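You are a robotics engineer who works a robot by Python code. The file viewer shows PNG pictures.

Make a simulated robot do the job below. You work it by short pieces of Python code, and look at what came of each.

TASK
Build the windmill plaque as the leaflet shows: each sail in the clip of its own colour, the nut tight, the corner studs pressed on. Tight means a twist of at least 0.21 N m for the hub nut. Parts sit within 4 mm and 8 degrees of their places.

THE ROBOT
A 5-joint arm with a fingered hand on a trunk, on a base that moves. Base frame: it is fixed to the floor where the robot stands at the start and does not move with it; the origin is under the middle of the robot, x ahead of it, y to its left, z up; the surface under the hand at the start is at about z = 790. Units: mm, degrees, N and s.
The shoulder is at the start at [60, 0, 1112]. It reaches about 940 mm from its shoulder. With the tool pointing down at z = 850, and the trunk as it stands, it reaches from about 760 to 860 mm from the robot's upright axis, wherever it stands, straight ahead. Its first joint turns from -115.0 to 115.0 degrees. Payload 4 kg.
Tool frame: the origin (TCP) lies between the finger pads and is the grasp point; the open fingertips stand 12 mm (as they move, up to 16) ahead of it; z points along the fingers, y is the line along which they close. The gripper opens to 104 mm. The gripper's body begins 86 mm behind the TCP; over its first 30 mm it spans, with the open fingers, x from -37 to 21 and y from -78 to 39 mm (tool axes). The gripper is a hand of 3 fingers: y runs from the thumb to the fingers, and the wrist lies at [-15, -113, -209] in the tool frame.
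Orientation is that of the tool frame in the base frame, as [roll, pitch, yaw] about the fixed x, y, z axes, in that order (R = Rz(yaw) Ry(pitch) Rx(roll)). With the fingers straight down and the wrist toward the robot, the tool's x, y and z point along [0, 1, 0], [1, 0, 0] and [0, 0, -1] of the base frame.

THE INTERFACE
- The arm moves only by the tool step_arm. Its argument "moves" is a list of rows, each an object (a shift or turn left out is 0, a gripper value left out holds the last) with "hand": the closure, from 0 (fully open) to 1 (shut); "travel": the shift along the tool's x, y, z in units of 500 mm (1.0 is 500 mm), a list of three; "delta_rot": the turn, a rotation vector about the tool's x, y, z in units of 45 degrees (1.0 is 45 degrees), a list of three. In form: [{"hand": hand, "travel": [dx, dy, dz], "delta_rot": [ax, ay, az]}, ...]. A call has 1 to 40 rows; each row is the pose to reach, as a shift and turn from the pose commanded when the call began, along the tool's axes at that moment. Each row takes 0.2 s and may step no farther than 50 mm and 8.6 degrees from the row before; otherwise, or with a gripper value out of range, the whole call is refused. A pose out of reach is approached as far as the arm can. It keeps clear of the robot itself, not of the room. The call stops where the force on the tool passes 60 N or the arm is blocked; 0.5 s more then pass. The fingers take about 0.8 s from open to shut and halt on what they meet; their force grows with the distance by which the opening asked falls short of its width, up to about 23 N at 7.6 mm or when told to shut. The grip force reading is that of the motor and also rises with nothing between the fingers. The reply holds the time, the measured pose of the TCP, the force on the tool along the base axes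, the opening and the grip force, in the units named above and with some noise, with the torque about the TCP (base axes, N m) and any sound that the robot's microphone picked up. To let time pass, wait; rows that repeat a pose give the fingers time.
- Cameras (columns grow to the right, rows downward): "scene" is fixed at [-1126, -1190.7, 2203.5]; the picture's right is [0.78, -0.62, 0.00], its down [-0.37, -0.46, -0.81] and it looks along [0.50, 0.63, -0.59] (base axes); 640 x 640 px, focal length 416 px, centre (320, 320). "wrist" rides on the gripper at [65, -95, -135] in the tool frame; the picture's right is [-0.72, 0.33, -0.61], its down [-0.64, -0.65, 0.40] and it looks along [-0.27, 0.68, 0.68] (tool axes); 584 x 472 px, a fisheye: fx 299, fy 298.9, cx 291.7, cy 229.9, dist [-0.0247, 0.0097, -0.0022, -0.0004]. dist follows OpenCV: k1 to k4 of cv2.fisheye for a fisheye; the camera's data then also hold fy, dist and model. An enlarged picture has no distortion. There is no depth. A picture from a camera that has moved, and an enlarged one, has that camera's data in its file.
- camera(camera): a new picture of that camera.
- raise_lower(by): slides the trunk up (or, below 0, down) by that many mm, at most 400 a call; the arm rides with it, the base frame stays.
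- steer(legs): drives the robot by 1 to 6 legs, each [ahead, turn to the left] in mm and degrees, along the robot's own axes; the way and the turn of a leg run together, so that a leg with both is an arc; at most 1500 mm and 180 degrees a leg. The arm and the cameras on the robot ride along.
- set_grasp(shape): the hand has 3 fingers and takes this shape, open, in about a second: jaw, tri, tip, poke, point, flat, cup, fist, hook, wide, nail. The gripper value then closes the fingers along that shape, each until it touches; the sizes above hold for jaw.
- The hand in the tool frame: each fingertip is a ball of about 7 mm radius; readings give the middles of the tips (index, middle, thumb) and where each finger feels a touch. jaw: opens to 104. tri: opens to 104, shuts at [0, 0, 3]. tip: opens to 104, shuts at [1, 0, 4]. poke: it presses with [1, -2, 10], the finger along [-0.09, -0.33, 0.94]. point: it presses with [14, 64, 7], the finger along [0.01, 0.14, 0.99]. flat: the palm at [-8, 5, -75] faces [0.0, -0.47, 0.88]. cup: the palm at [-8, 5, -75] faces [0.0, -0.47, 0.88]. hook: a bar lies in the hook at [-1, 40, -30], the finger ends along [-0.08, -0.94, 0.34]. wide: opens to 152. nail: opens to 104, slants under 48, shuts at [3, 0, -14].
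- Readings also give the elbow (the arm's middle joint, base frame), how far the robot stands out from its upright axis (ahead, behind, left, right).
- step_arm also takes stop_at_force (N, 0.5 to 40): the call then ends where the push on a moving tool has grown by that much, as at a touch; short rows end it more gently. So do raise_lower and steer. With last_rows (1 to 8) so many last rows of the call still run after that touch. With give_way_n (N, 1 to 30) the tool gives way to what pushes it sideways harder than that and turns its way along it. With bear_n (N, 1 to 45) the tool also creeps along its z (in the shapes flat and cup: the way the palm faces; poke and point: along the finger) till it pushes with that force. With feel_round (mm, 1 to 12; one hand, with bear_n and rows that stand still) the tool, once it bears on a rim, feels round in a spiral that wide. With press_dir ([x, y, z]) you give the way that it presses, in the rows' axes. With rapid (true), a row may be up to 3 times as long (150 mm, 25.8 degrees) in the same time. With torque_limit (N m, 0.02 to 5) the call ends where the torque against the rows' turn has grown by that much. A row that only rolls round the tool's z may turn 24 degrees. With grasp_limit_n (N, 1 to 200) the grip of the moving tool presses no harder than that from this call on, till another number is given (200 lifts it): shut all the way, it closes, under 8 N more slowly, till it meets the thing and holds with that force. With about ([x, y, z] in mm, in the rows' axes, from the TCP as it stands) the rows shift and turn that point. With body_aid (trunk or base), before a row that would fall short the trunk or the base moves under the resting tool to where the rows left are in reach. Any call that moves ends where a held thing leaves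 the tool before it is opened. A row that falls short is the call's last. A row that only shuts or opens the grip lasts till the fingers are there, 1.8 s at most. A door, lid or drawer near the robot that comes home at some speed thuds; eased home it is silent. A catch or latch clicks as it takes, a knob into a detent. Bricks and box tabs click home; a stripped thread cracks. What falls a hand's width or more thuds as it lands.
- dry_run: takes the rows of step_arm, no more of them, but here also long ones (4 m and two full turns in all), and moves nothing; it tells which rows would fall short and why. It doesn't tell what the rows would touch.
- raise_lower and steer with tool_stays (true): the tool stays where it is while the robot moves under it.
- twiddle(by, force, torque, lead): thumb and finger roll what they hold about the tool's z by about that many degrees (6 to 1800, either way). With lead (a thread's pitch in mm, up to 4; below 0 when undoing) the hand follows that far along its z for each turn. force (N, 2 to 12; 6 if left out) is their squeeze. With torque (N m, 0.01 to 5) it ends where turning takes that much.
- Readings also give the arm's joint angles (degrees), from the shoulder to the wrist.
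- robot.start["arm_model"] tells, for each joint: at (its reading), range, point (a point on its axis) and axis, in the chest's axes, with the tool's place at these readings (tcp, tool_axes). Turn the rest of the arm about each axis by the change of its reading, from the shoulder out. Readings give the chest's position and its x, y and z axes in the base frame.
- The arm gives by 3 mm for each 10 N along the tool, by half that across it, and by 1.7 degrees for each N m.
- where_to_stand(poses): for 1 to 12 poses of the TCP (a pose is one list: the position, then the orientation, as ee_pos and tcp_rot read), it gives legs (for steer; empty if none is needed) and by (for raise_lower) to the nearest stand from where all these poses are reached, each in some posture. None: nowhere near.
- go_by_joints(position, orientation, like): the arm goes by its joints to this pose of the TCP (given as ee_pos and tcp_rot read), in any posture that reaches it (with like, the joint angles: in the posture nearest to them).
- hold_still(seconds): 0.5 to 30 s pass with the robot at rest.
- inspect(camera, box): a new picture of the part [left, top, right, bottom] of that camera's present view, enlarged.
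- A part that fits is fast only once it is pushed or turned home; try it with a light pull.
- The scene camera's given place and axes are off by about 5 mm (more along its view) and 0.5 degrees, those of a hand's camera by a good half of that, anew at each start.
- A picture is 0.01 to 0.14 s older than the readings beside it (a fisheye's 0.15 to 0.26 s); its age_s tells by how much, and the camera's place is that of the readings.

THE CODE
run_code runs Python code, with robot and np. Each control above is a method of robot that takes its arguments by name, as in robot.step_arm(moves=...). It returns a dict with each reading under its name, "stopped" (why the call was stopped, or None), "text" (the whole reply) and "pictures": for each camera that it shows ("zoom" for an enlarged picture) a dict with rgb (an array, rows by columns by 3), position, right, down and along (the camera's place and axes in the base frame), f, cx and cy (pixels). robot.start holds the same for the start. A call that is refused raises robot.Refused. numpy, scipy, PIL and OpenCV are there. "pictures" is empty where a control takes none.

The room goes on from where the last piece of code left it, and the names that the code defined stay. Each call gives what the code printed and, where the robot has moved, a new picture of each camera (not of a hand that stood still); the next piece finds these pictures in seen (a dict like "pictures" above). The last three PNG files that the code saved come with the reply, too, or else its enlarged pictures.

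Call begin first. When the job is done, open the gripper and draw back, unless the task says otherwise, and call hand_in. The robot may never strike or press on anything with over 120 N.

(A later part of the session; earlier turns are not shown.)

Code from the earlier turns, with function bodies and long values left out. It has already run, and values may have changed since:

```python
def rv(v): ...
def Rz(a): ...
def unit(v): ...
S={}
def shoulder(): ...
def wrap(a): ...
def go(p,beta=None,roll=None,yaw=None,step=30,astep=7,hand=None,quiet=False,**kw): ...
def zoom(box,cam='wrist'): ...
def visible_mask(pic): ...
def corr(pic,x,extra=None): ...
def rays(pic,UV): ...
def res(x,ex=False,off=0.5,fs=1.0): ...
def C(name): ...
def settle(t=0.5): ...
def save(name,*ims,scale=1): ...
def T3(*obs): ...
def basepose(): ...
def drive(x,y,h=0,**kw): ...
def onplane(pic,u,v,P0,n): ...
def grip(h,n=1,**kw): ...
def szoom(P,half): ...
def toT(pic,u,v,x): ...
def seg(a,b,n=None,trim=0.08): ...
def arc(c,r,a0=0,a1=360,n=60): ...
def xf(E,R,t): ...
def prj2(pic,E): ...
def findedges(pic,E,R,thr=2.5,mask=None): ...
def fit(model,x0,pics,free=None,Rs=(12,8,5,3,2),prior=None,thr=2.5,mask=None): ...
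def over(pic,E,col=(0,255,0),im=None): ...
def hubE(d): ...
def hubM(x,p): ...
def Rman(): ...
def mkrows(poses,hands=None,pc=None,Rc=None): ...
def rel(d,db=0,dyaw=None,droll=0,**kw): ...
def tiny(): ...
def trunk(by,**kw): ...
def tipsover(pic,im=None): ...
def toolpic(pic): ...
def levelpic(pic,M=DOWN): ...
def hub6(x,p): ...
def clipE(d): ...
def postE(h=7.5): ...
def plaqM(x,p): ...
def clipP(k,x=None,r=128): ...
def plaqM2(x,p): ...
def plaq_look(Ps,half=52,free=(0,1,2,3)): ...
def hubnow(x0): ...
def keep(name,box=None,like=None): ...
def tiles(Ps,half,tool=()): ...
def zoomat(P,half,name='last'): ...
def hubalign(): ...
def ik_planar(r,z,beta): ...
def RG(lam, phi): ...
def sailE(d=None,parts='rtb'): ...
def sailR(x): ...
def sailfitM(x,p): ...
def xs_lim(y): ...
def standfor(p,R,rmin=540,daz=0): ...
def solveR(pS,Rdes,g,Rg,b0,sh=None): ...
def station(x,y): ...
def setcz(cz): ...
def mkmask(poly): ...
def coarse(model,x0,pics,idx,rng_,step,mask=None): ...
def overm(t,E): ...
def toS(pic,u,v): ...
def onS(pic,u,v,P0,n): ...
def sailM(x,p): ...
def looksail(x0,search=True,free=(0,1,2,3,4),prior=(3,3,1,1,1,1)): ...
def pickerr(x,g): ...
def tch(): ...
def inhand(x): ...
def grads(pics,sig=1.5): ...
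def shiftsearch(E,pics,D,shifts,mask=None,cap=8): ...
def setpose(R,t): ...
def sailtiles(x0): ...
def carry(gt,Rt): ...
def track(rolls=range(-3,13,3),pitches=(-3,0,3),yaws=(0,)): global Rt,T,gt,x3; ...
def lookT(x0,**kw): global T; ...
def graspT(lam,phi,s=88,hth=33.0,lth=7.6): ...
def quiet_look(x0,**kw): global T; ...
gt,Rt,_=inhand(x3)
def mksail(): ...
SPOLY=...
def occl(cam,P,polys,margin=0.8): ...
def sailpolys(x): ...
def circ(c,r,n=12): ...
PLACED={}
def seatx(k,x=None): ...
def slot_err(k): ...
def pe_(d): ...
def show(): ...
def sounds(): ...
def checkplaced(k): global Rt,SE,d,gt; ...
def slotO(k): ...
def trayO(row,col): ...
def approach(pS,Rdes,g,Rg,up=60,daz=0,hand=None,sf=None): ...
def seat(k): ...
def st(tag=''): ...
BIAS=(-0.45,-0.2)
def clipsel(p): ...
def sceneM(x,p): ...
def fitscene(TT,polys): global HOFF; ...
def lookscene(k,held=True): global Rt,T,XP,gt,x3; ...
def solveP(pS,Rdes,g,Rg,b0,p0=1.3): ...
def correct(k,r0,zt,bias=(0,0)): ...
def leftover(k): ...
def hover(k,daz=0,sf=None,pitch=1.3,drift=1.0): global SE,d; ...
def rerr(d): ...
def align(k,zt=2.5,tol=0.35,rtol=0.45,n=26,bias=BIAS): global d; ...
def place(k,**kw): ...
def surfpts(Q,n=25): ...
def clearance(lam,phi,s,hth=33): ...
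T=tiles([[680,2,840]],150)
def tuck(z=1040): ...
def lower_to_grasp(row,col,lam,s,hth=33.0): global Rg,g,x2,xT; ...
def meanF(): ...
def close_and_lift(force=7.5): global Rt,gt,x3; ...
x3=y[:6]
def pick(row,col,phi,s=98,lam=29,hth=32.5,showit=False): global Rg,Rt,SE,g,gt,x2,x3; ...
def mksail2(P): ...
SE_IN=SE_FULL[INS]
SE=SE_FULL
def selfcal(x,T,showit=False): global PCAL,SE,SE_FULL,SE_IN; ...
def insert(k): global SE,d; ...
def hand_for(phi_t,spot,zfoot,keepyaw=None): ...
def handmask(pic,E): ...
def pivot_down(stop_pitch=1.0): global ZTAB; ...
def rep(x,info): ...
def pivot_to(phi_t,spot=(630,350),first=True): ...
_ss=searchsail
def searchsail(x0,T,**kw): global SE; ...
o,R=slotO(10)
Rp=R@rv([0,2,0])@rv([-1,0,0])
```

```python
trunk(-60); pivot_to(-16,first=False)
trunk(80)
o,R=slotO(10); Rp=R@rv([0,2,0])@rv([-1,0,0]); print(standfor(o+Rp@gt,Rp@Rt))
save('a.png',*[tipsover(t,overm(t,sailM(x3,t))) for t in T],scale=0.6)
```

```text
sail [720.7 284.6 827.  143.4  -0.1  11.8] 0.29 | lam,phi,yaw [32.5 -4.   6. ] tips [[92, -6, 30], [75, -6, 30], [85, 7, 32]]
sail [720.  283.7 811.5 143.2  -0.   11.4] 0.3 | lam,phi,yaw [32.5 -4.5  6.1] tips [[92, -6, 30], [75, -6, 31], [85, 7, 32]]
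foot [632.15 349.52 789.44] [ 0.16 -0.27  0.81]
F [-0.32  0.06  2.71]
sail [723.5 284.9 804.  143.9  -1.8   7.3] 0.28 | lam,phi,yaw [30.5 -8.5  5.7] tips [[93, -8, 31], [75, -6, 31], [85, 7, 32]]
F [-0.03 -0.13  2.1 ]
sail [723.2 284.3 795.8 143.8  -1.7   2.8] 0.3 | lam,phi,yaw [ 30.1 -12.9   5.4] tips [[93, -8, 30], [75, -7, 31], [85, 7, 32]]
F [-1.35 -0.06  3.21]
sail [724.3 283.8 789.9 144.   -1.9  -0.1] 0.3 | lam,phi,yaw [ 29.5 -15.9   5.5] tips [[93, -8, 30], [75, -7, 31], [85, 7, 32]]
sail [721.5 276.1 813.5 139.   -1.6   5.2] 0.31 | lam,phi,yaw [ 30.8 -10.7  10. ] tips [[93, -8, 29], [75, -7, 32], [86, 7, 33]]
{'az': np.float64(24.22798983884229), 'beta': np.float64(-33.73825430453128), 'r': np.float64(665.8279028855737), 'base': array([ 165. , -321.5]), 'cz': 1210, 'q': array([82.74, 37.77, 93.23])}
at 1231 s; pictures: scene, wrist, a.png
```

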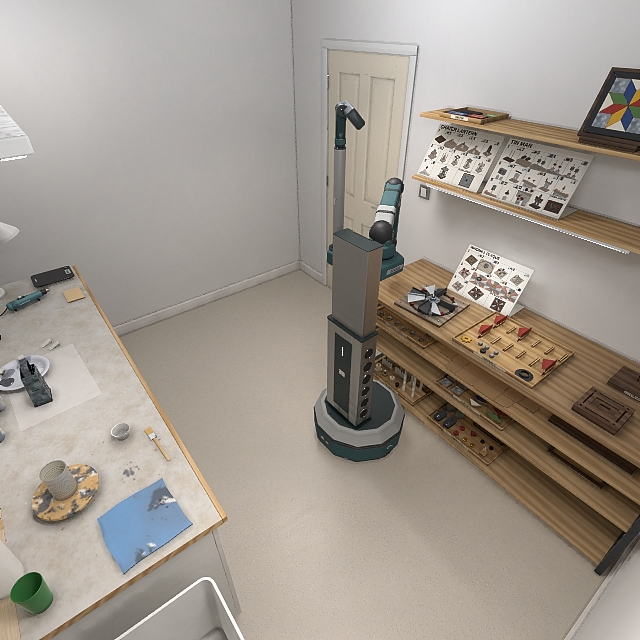

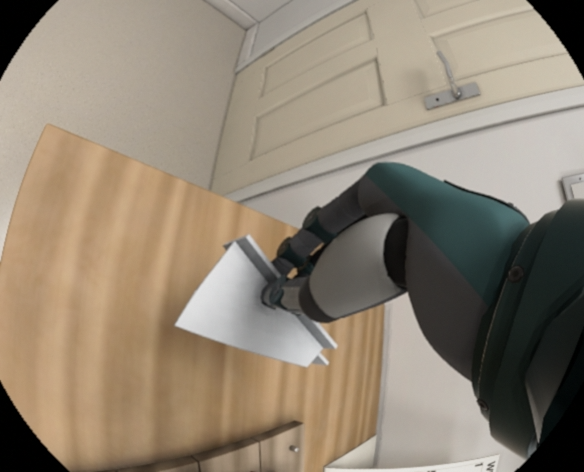

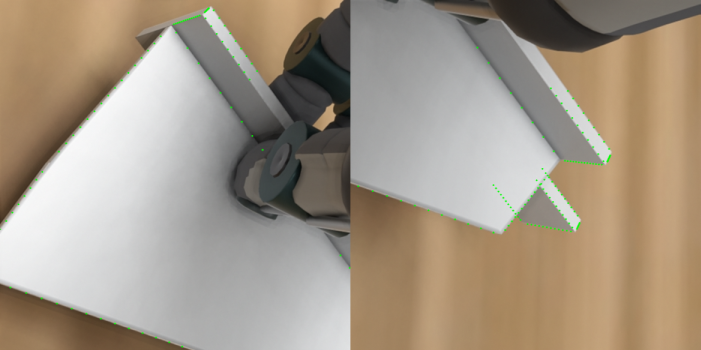

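```python
trunk(-80); settle(); tch(); track(rolls=(-2,0,2),pitches=(-2,0,2),yaws=(-2,0,2))
grip(1.0,1,grasp_limit_n=9.5); grip(1.0,3); settle(); tch(); track(rolls=(-2,0,2),pitches=(-2,0,2),yaws=(-4,-2,0,2,4))
trunk(80); settle(); tch(); track(rolls=(-2,0,2),pitches=(-2,0,2),yaws=(-4,-2,0,2,4))
Rp=R@rv([0,2,0])@rv([-1,0,0]); print(standfor(o+Rp@gt,Rp@Rt)); tiny()
```

```text
tips [[5.6, 7.0, 3.6], [-11.7, 6.3, 5.4], [1.7, -6.8, 2.7]] touch [[7.6, 2.8, 4.1], [-10.9, 0.4, 5.1], [0.4, -2.6, 3.4]] w 0.4 gf 7.7 F ['mean force: [-0.18, 0.17, 0.05]']
sail [724.4 280.3 812.7 141.   -1.1   6. ] 0.3 | lam,phi,yaw [31.3 -9.9  8. ] tips [[92, -6, 30], [74, -8, 31], [86, 7, 33]]
  tips [[7.1, 7.1, 2.5], [-11.3, 5.9, 5.5], [-0.4, -7.2, 3.4]] touch [[6.9, 1.8, 3.1], [-10.9, 1.7, 5.6], [-0.1, -3.1, 4.4]] w 0.4 gf 9.6 F ['mean force: [-0.05, -0.22, 0.05]']
sail [726.8 285.  808.2 144.8  -0.4   3.2] 0.3 | lam,phi,yaw [ 31.4 -12.8   4.2] tips [[93, -7, 31], [75, -7, 32], [85, 7, 33]]
  tips [[7.1, 7.1, 2.5], [-11.3, 5.9, 5.5], [-0.4, -7.2, 3.4]] touch [[6.6, 2.0, 3.6], [-10.5, 1.3, 4.8], [-0.5, -3.0, 4.0]] w 0.4 gf 9.7 F ['mean force: [-0.09, -0.03, 0.23]']
sail [725.1 282.7 889.2 143.8  -1.2   3.6] 0.3 | lam,phi,yaw [ 30.6 -12.4   5.1] tips [[93, -7, 30], [74, -7, 31], [84, 7, 33]]
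{'az': np.float64(17.033529589100738), 'beta': np.float64(-34.336207622039645), 'r': np.float64(640.1624600384614), 'base': array([ 167.04, -248.61]), 'cz': 1250, 'q': array([81.85, 47.2 , 85.29])}
at 1237 s; pictures: scene, wrist, n.png
```

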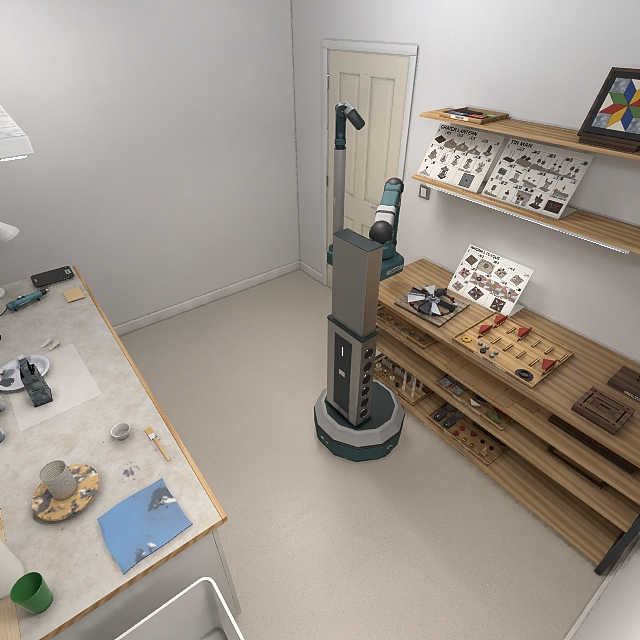

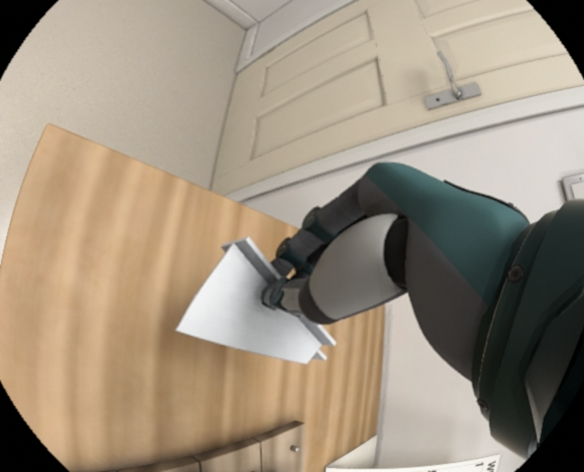

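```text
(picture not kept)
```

```python
hover(10,pitch=2.0,drift=1.0); place(10)
```

```text
{'az': 17.0, 'beta': -34.3, 'r': 640.2, 'base': [167.0, -248.6], 'cz': 1250, 'q': [81.8, 47.2, 85.3]}
station [ 167.04 -248.61] [ 169.1  -246.7     1.27] 
target [743.06 -91.55 900.62] [ -33.43 -152.87   -2.16]
sail [698.7 -17.6 870.6 -57.4   0.9   3. ] 0.31 | lam,phi,yaw [ 31.4 -11.4   6.4] tips [[93, -5, 30], [76, -5, 31], [87, 6, 33]]
r0 22.23 ltab 2.68 ltab2 2.18 ztab 34.41 rfoot 137.93 lfoot -0.01 zfoot 36.02 yaw -1.69 roll 0.88 pitch 2.96 0.31 {'n': 250, 'inl': 0.06, 'med': 0.29, 'clips': [11, 10, 0, 3]} [682.34   0.46 828.69   4.31   1.63  -1.18  -0.    -0.02]
roll, pitch left [0.18 4.3 ]
{'az': 19.8, 'beta': -34.4, 'r': 649.9, 'base': [166.3, -275.3], 'cz': 1230, 'q': [81.2, 44.8, 88.4]}
station [ 166.29 -275.25] [ 167.7  -276.1     0.02] 
target [743.64 -91.36 901.14] [ -33.68 -155.02   -2.12]
sail [699.3 -16.9 869.4 -57.1   1.    3. ] 0.32 | lam,phi,yaw [ 32.5 -10.7   7.5] tips [[91, -6, 30], [76, -7, 31], [84, 6, 33]]
r0 22.12 ltab 3.56 ltab2 3.10 ztab 33.59 rfoot 137.69 lfoot 1.15 zfoot 35.08 yaw -1.53 roll 0.92 pitch 3.02 0.31 {'n': 250, 'inl': 0.06, 'med': 0.28, 'clips': [11, 0, 3, 4]} [682.38   0.45 828.39   4.41   1.51  -1.1   -0.     0.01]
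roll, pitch left [0.14 4.15]
{'az': 22.7, 'beta': -35.1, 'r': 663.5, 'base': [165.5, -304.7], 'cz': 1210, 'q': [82.3, 39.0, 93.8]}
station [ 165.47 -304.73] [ 166.3  -305.1    -1.38] 
target [743.11 -91.93 901.1 ] [ -34.44 -156.82   -2.16]
sail [692.  -22.9 868.7 -53.1   0.1   1.2] 0.3 | lam,phi,yaw [ 32.1 -11.5   4.6] tips [[92, -6, 31], [73, -7, 33], [86, 5, 33]]
r0 24.81 ltab -5.91 ltab2 -5.10 ztab 32.51 rfoot 140.44 lfoot 0.05 zfoot 37.55 yaw 2.67 roll 0.05 pitch 1.24 0.32 {'n': 292, 'inl': 0.07, 'med': 0.27, 'clips': [11, 10, 0, 4]} [681.4    2.05 828.81   4.24   1.56  -1.1   -0.01  -0.04]
roll, pitch left [-0.12 -1.27]
{'az': 18.6, 'beta': -35.1, 'r': 647.2, 'base': [166.6, -263.1], 'cz': 1240, 'q': [82.3, 44.6, 88.2]}
station [ 166.63 -263.13] [ 167.1  -261.6     0.48] 
target [742.76 -92.27 900.65] [ -34.48 -155.1    -2.33]
sail [696.1 -21.  868.3 -55.7  -0.4   2.1] 0.3 | lam,phi,yaw [ 31.7 -11.8   4.5] tips [[91, -6, 30], [74, -6, 33], [86, 4, 32]]
r0 24.69 ltab -1.18 ltab2 -1.17 ztab 32.10 rfoot 140.53 lfoot -0.45 zfoot 35.59 yaw 0.03 roll -0.48 pitch 2.02 0.31 {'n': 292, 'inl': 0.07, 'med': 0.29, 'clips': [11, 0, 3, 4]} [681.53   1.22 828.68   4.31   1.62  -1.21  -0.01   0.02]
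Traceback (most recent call last):
  File "code90", line 1, in <module>
    hover(10,pitch=2.0,drift=1.0); place(10)
                                   ~~~~~^^^^
  File "code73", line 25, in place
    else: raise RuntimeError('pitch')
          ^^^^^^^^^^^^^^^^^^^^^^^^^^^
RuntimeError: pitch
at 1338 s; pictures: scene, wrist, 2437_zoom.png, 2438_zoom.png, 2439_zoom.png
```

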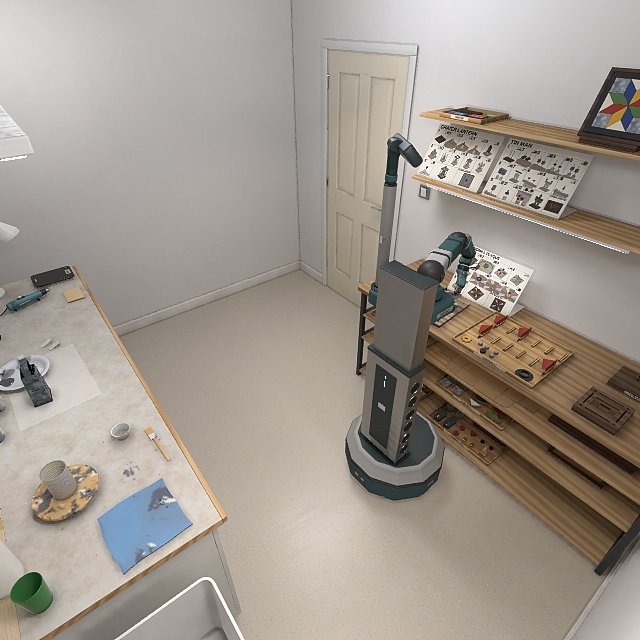

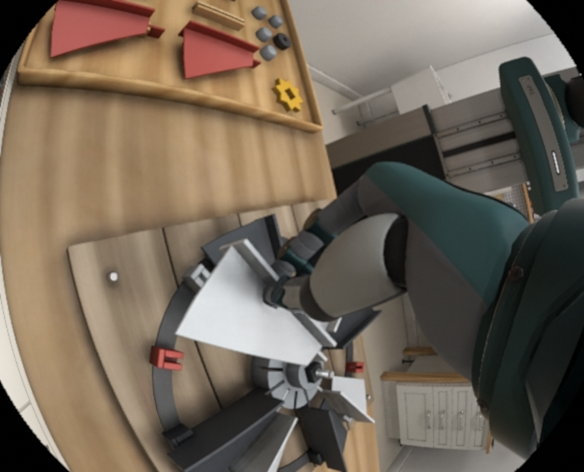

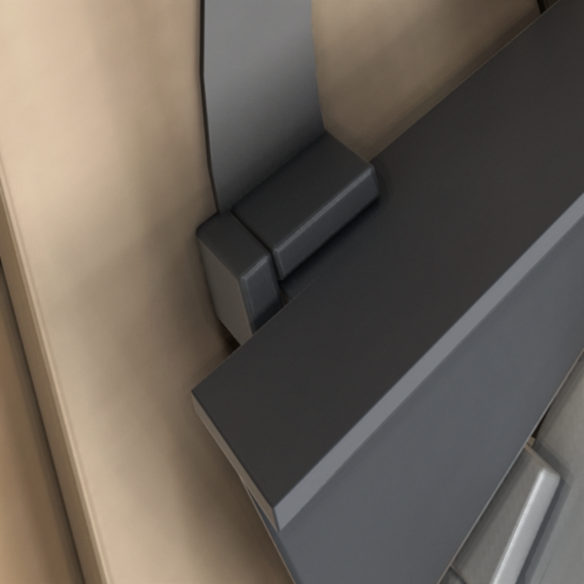

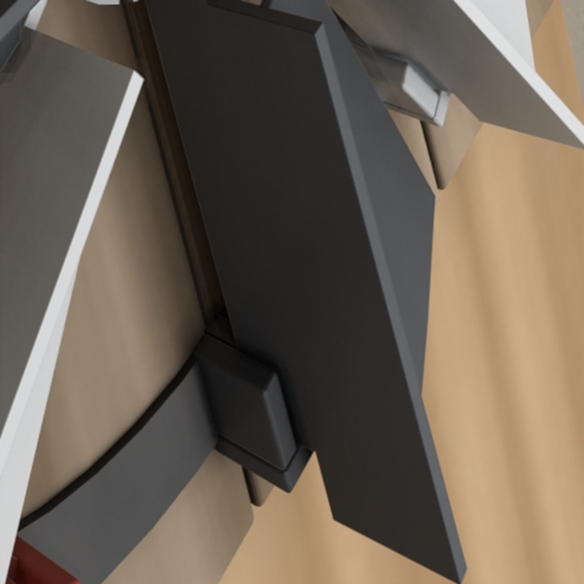

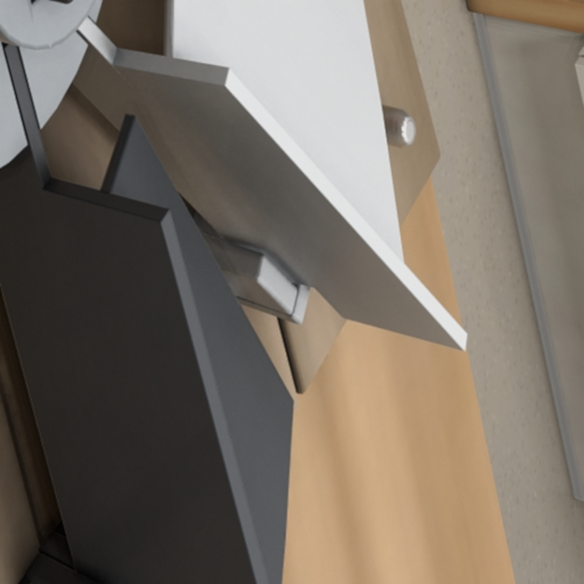

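```python
correct(10,23,9,BIAS); d,i1,i2=lookscene(10); print(pe_(d),i1,i2,XP)
TT=S['TT']; mk=S['mk']; E=sceneM(XP,0)
save('a.png',*[over(t,E[mk(t,E)]) for t in TT[:3]]); save('b.png',*[overm(t,sailM(x3,t)) for t in T[:2]],scale=0.75)
```

```text
r0 23.03 ltab 0.95 ltab2 0.72 ztab 9.11 rfoot 138.54 lfoot 0.13 zfoot 11.29 yaw -0.72 roll 0.88 pitch 2.67 {'n': 550, 'inl': 0.32, 'med': 0.43, 'sc': 1458} {'n': 250, 'inl': 0.06, 'med': 0.24, 'clips': [11, 0, 4, 5]} [681.11   0.1  827.13   4.38   1.41  -1.02  -0.28   0.07]
at 1340 s; pictures: scene, wrist, a.png, b.png
```

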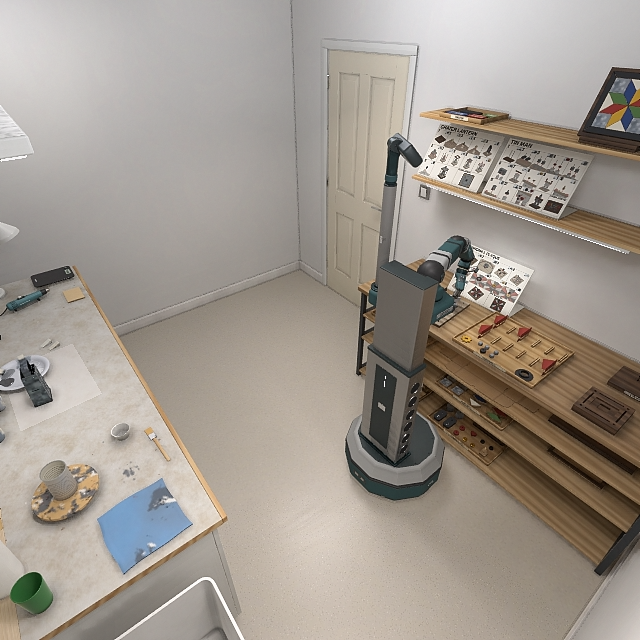

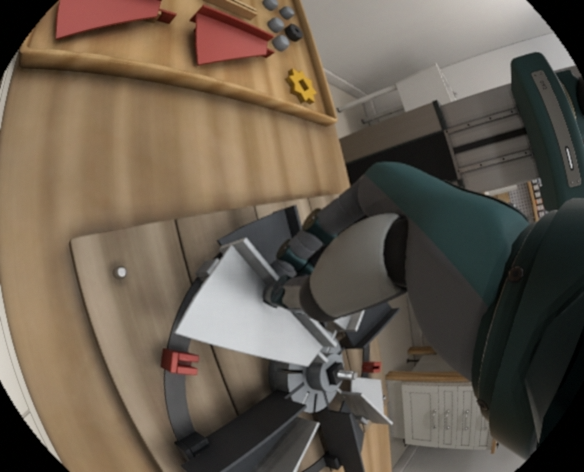

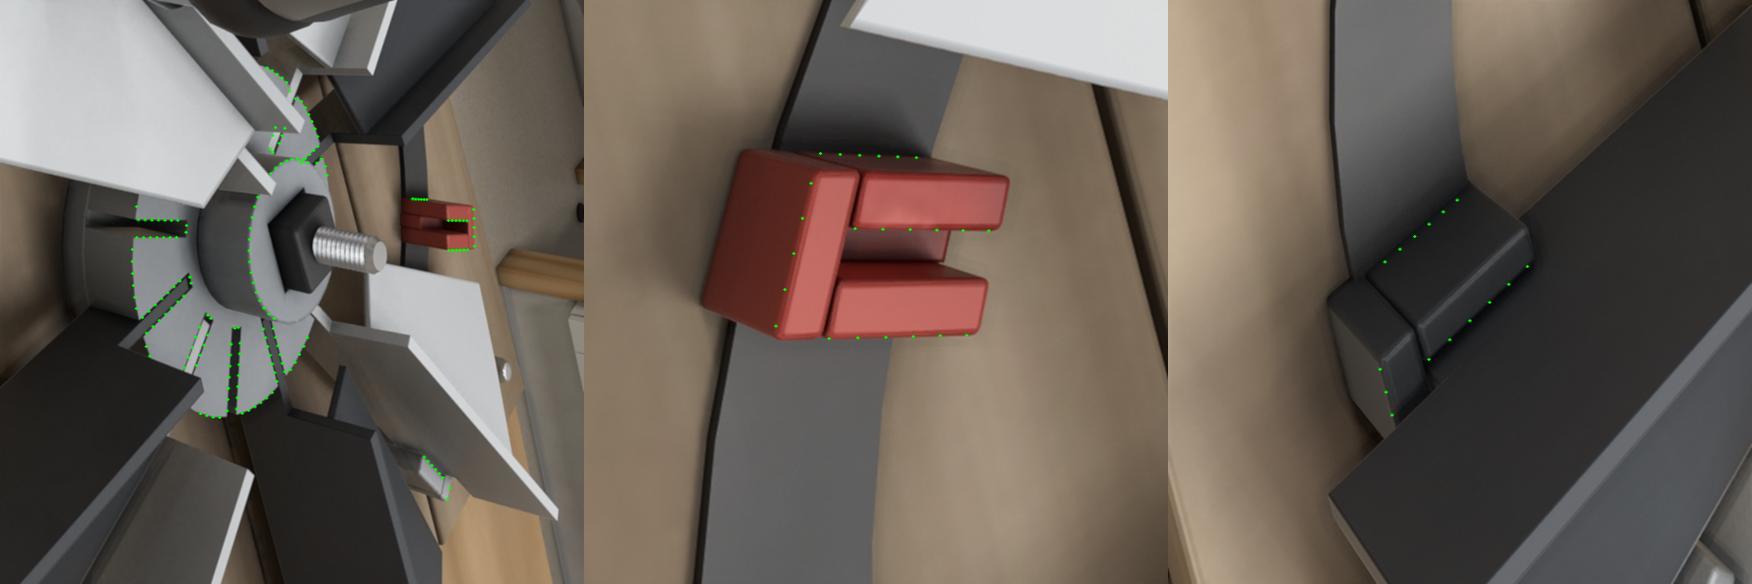

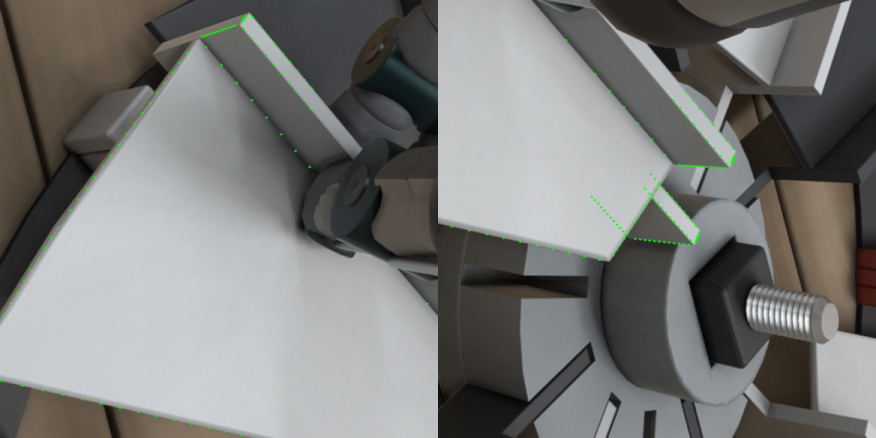

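```python
RFB=1.0
def rerr(d): return 0.5*((d['r0']-22.1)+(d['rfoot']-RFB-136.0))
insert(10)
```

```text
aligned after 1 r0 21.80 ltab -0.12 ltab2 -0.26 ztab 2.76 rfoot 137.56 lfoot -0.02 zfoot 4.05 yaw -0.34 roll 0.49 pitch 3.12
   ztab -6.5 zfoot 0.3 ltab -1.4 lfoot -0.3 r0 22.7 pitch 0.3 F [-0.2  0.1  0.8] 0.31
  (force stop) trunk [742.9 -92.4 863.7] [ 0.9  0.  -0.9]
   ztab -11.1 zfoot 1.1 ltab -1.0 lfoot -0.7 r0 23.8 pitch -2.3 F [-0.5  0.5  0.1] 0.32
Traceback (most recent call last):
  File "code92", line 4, in <module>
    insert(10)
    ~~~~~~^^^^
  File "code82", line 38, in insert
    if (i==0 and d['ztab']>-0.6) or (s_ and not footin) or abs(d['pitch'])>5.8: show(); raise RuntimeError('caught')
                                                                                        ^^^^^^^^^^^^^^^^^^^^^^^^^^^^
RuntimeError: caught
at 1345 s; pictures: scene, wrist, a.png
```

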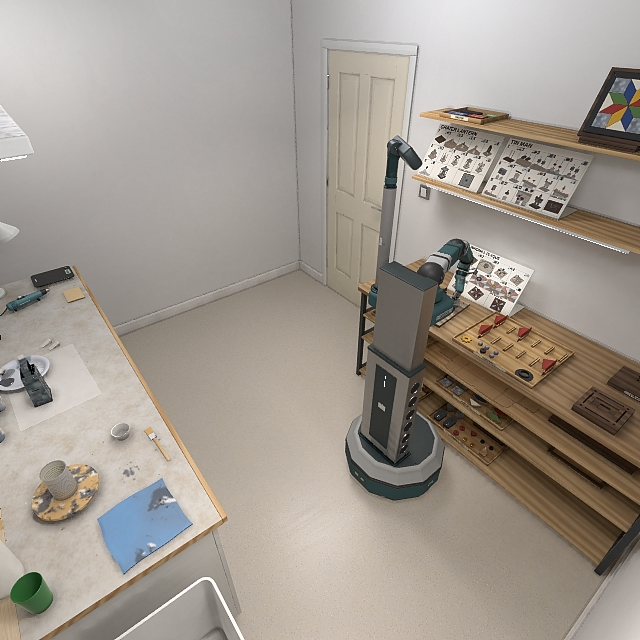

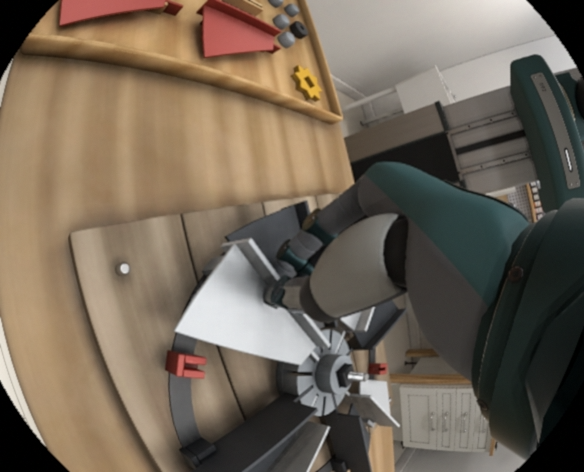

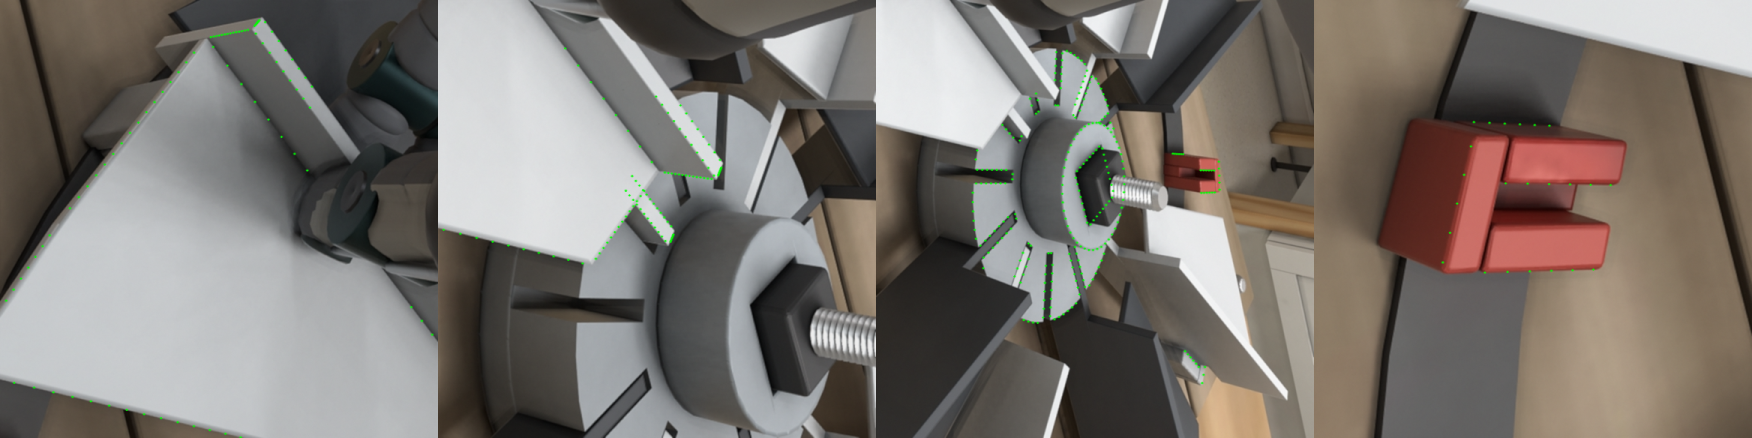

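```python
import inspect
st()
```

```text
 t 1344.6 p [743.43 -92.17 864.11] abr [  18.    -34.59 -154.77    0.07] F [-0.5  0.5  0.1] T [ 0.01 -0.05  0.01] w 0.4 gf 9.9 q [-17.6  86.1  41.9  86.6 154.8] base [ 166.4 -262.4    0.6] cz 1282.1
at 1345 s; pictures: none, as the robot has not moved
```

```python
SE=SE_IN
d,i1,i2=lookscene(10); print(pe_(d),i1,i2,XP)
th=XP[3]+300
Pf=XP[:3]+Rz(th)@[137,0,0]
t1=zoomat(Pf,30)
save('b.png',t1,C('full'))
show()
```

```text
r0 23.76 ltab -0.99 ltab2 -1.10 ztab -11.05 rfoot 139.80 lfoot -0.68 zfoot 1.08 yaw -0.27 roll -0.30 pitch -2.33 {'n': 524, 'inl': 0.32, 'med': 0.43, 'sc': 1394} {'n': 376, 'inl': 0.09, 'med': 0.32, 'clips': [11, 0, 4, 5]} [682.71   0.84 828.68   4.31   1.87  -1.31  -0.02   0.1 ]
at 1345 s; pictures: b.png, a.png
```

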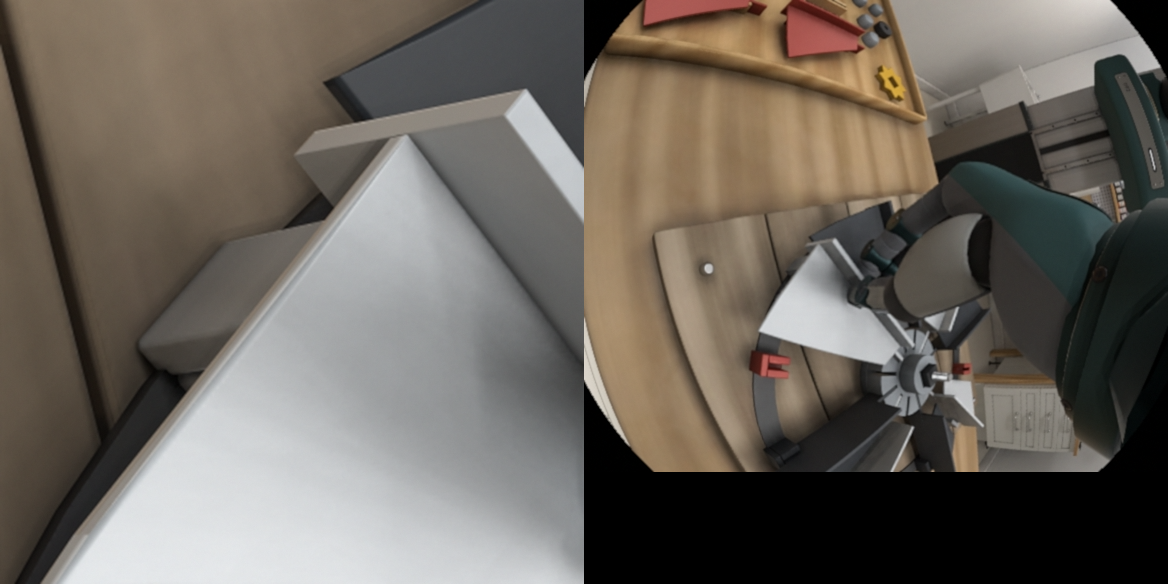

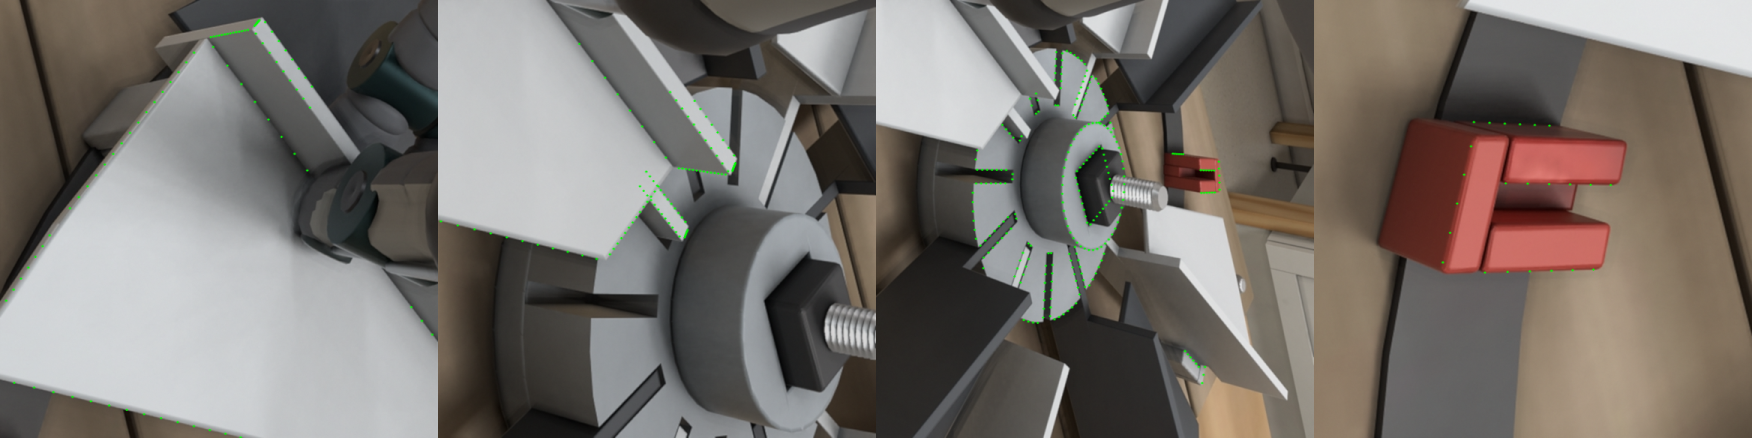

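```python
trunk(1.5); settle()
rel(Rz(XP[3]+300)@[-2.4,0.4,0],stop_at_force=4); settle(); st()
d,i1,i2=lookscene(10); print(pe_(d),i1,i2,XP)
tiny()
```

```text
t 1346.8 p [740.8 -90.3 864.6] abr [  18.25  -34.59 -155.04    0.05] F [-0.6 -0.4  0.6] T [-0.03  0.   -0.01] w 0.4 gf 9.9 q [-17.8  86.1  42.2  86.3 155. ] base [ 166.4 -262.4    0.6] cz 1286.7  
r0 21.72 ltab -1.24 ltab2 -1.31 ztab -9.55 rfoot 137.75 lfoot -0.19 zfoot 2.87 yaw -0.09 roll -0.50 pitch -2.47 {'n': 524, 'inl': 0.29, 'med': 0.33, 'sc': 1373} {'n': 334, 'inl': 0.08, 'med': 0.35, 'clips': [11, 0, 4, 5]} [681.29  -0.31 828.09   4.33   2.16  -1.1   -0.01   0.15]
at 1347 s; pictures: scene, wrist, n.png
```

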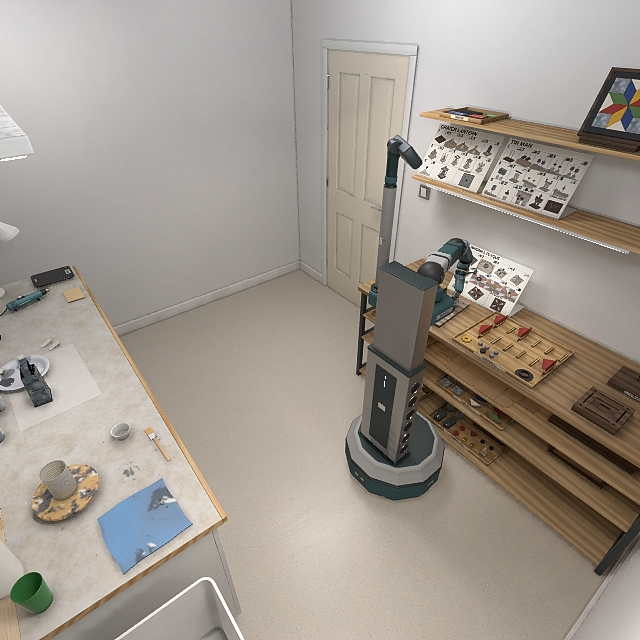

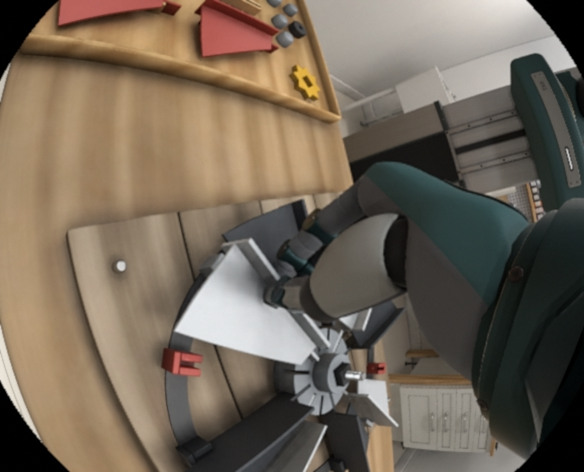

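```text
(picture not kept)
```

```python
rel(Rz(XP[3]+300)@[-1.2,0.0,0],stop_at_force=4); settle(); st()
d,i1,i2=lookscene(10); print(pe_(d),i1['inl'],XP)
for i in range(2):
    trunk(-3,stop_at_force=3); sounds(); settle()
    d,i1,i2=lookscene(10); print(pe_(d),i1['inl'],S['F'])
    if d['pitch']<-3.6: break
show()
```

```text
t 1347.9 p [739.  -90.  864.2] abr [  18.33  -34.59 -155.1     0.09] F [-0.8  1.1 -0.6] T [0.01 0.   0.01] w 0.4 gf 8.9 q [-17.9  86.   42.4  86.2 155.1] base [ 166.4 -262.4    0.6] cz 1286.7  
r0 20.37 ltab -1.42 ltab2 -1.51 ztab -10.10 rfoot 136.35 lfoot -1.02 zfoot 2.21 yaw -0.22 roll -0.46 pitch -2.41 0.29 [682.2    1.55 828.22   4.3    1.85  -1.26  -0.02   0.07]
r0 21.08 ltab -0.73 ltab2 -0.85 ztab -13.77 rfoot 136.90 lfoot -0.72 zfoot 0.08 yaw -0.40 roll -0.39 pitch -3.19 0.31 [ 0.6 -0.3 -0.7]
r0 20.62 ltab -0.67 ltab2 -0.77 ztab -15.86 rfoot 136.52 lfoot -0.45 zfoot -2.97 yaw -0.30 roll -0.31 pitch -2.71 0.31 [1.1 0.  0.5]
at 1350 s; pictures: scene, wrist, a.png
```

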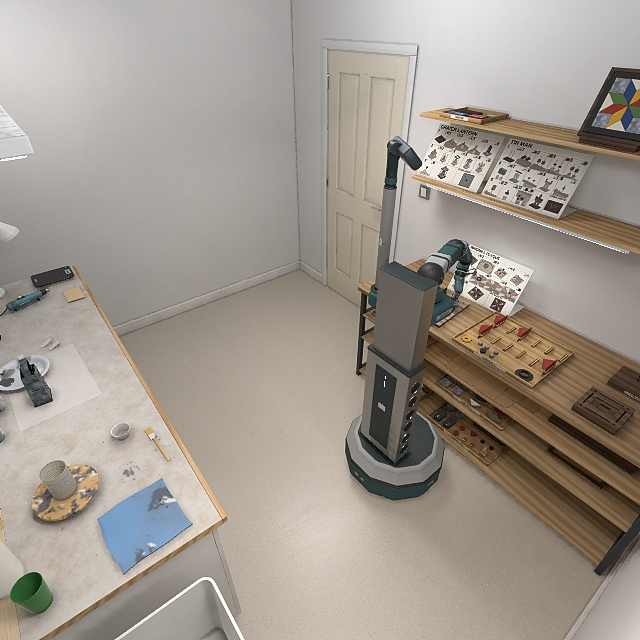

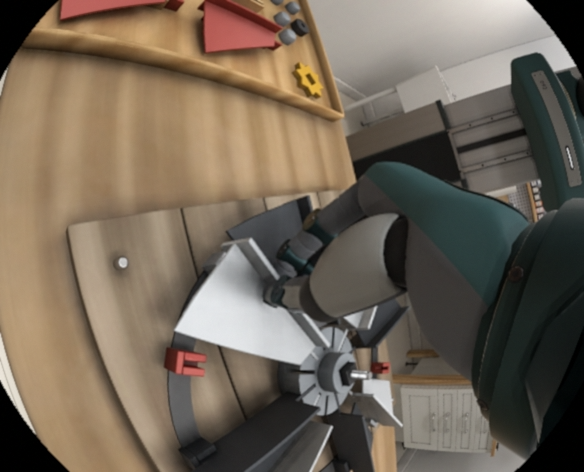

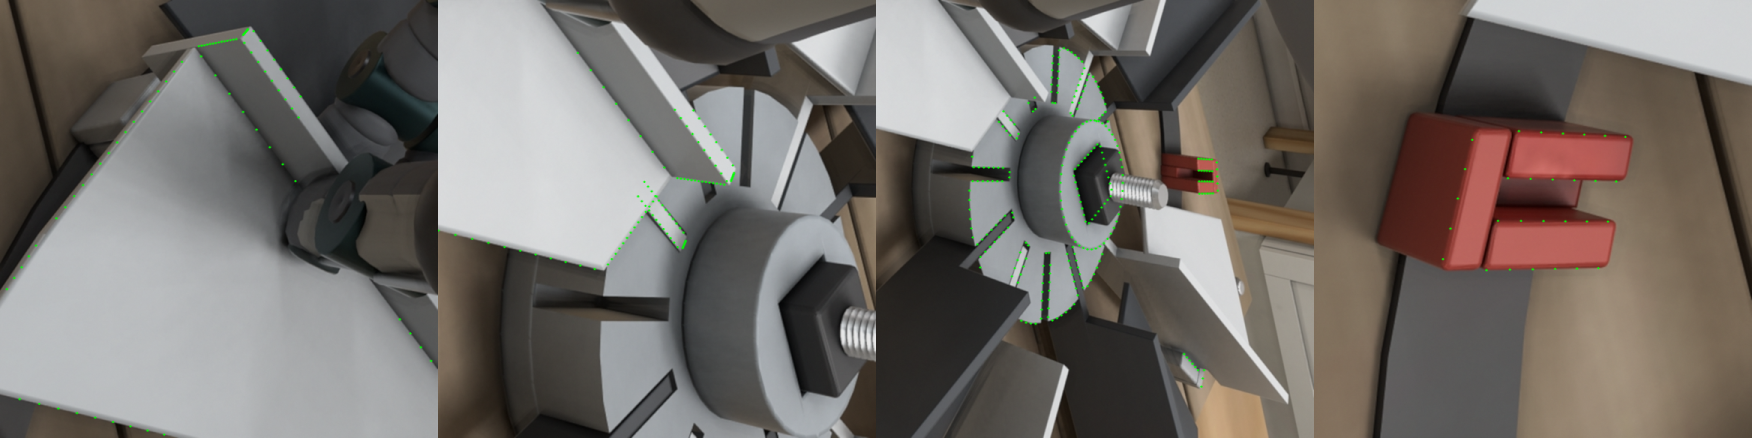

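```python
for i in range(3):
    trunk(-3,stop_at_force=4); sounds(); settle()
    d,i1,i2=lookscene(10); print(pe_(d),i1['inl'],S['F'])
    if d['zfoot']<-8.3 or S['r']['stopped']: break
show()
```

```text
r0 19.70 ltab -0.81 ltab2 -0.89 ztab -17.25 rfoot 135.49 lfoot -0.54 zfoot -7.54 yaw -0.24 roll -0.57 pitch -1.11 0.34 [0.2 0.1 1. ]
r0 19.25 ltab -0.82 ltab2 -0.92 ztab -16.89 rfoot 135.18 lfoot -0.58 zfoot -9.53 yaw -0.26 roll -0.83 pitch 0.07 0.31 [-0.9  0.2  3.3]
at 1353 s; pictures: scene, wrist, a.png
```

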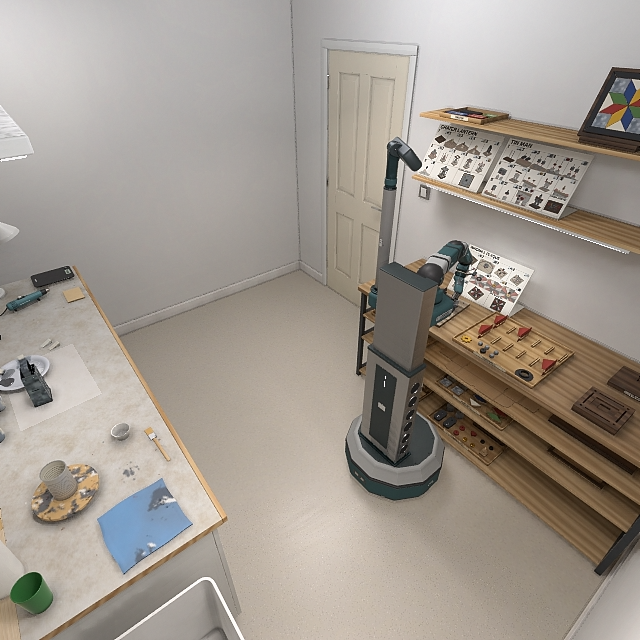

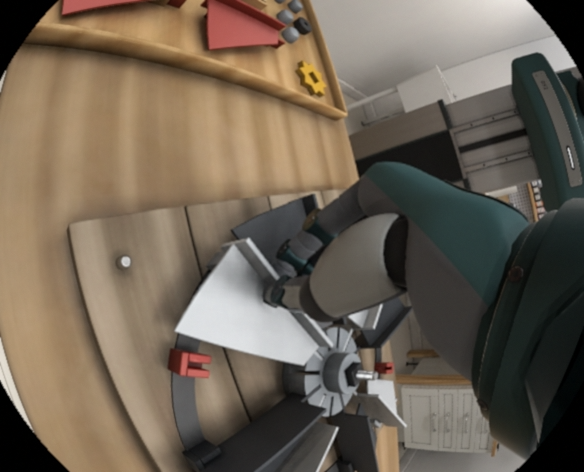

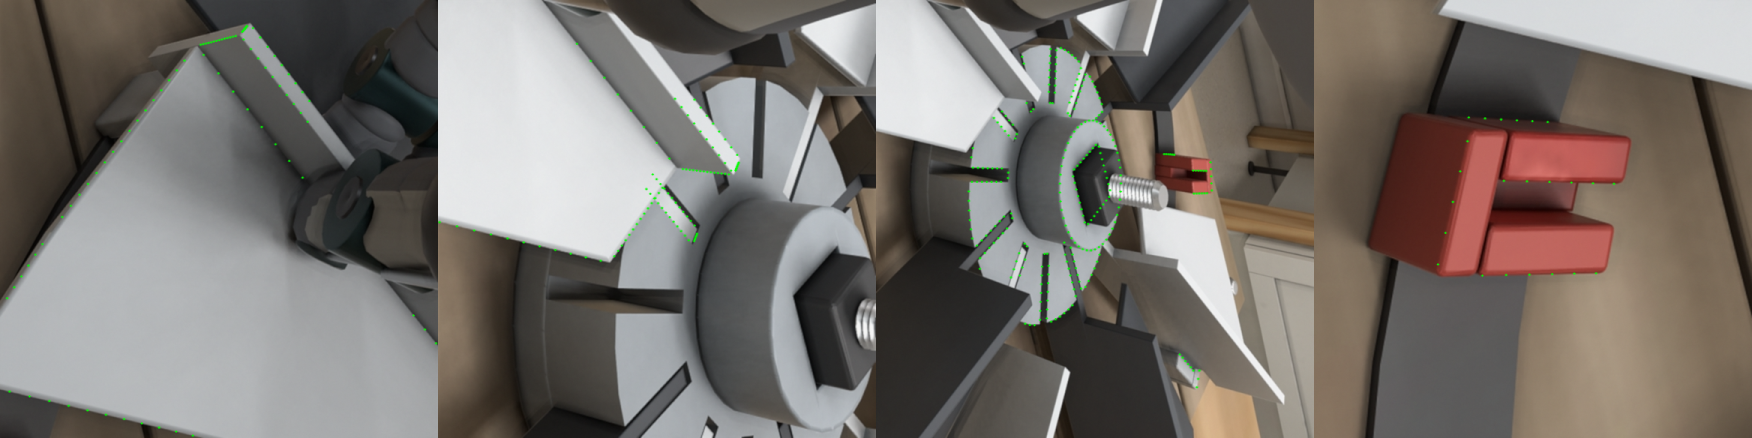

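```python
seat(10); RFB=0
for k in sorted(PLACED): print(k,pe_(PLACED[k]))
```

```text
(force stop) trunk [741.  -89.  855.3] [ 0.4 -0.5  0.6]
  tips [[6.0, 12.5, 3.4], [-11.3, 14.3, 4.0], [0.3, -15.1, 2.6]] touch None w 13.9 gf 0.0 F ['mean force: [0.17, 0.09, 0.13]']
placed 10 r0 19.84 ltab -1.40 ltab2 -1.37 ztab -16.82 rfoot 135.59 lfoot -0.47 zfoot -9.24 yaw 0.13 roll -3.18 pitch -0.04 0.45 334
0 r0 22.08 ltab -1.15 ltab2 -1.00 ztab -17.10 rfoot 136.69 lfoot -0.36 zfoot -9.42 yaw 0.37 roll -2.70 pitch -0.09
1 r0 21.69 ltab -0.19 ltab2 -0.06 ztab -14.32 rfoot 136.65 lfoot 0.86 zfoot -7.43 yaw 0.54 roll -2.60 pitch 0.30
3 r0 23.14 ltab -1.29 ltab2 -1.12 ztab -17.90 rfoot 136.99 lfoot -0.35 zfoot -10.43 yaw 0.59 roll -2.27 pitch 0.01
4 r0 22.34 ltab -1.38 ltab2 -1.30 ztab -17.35 rfoot 136.44 lfoot 0.05 zfoot -9.95 yaw 0.42 roll -3.02 pitch 0.05
6 r0 21.23 ltab -1.00 ltab2 -0.88 ztab -16.49 rfoot 134.87 lfoot 0.63 zfoot -6.80 yaw 0.42 roll -3.14 pitch -1.10
7 r0 20.89 ltab -1.30 ltab2 -1.45 ztab -16.95 rfoot 135.09 lfoot -1.06 zfoot -9.02 yaw -0.46 roll -3.88 pitch -0.22
9 r0 21.33 ltab -1.48 ltab2 -1.51 ztab -17.52 rfoot 136.68 lfoot -0.50 zfoot -10.25 yaw -0.07 roll -3.17 pitch 0.12
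10 r0 19.84 ltab -1.40 ltab2 -1.37 ztab -16.82 rfoot 135.59 lfoot -0.47 zfoot -9.24 yaw 0.13 roll -3.18 pitch -0.04
at 1358 s; pictures: scene, wrist, a.png
```

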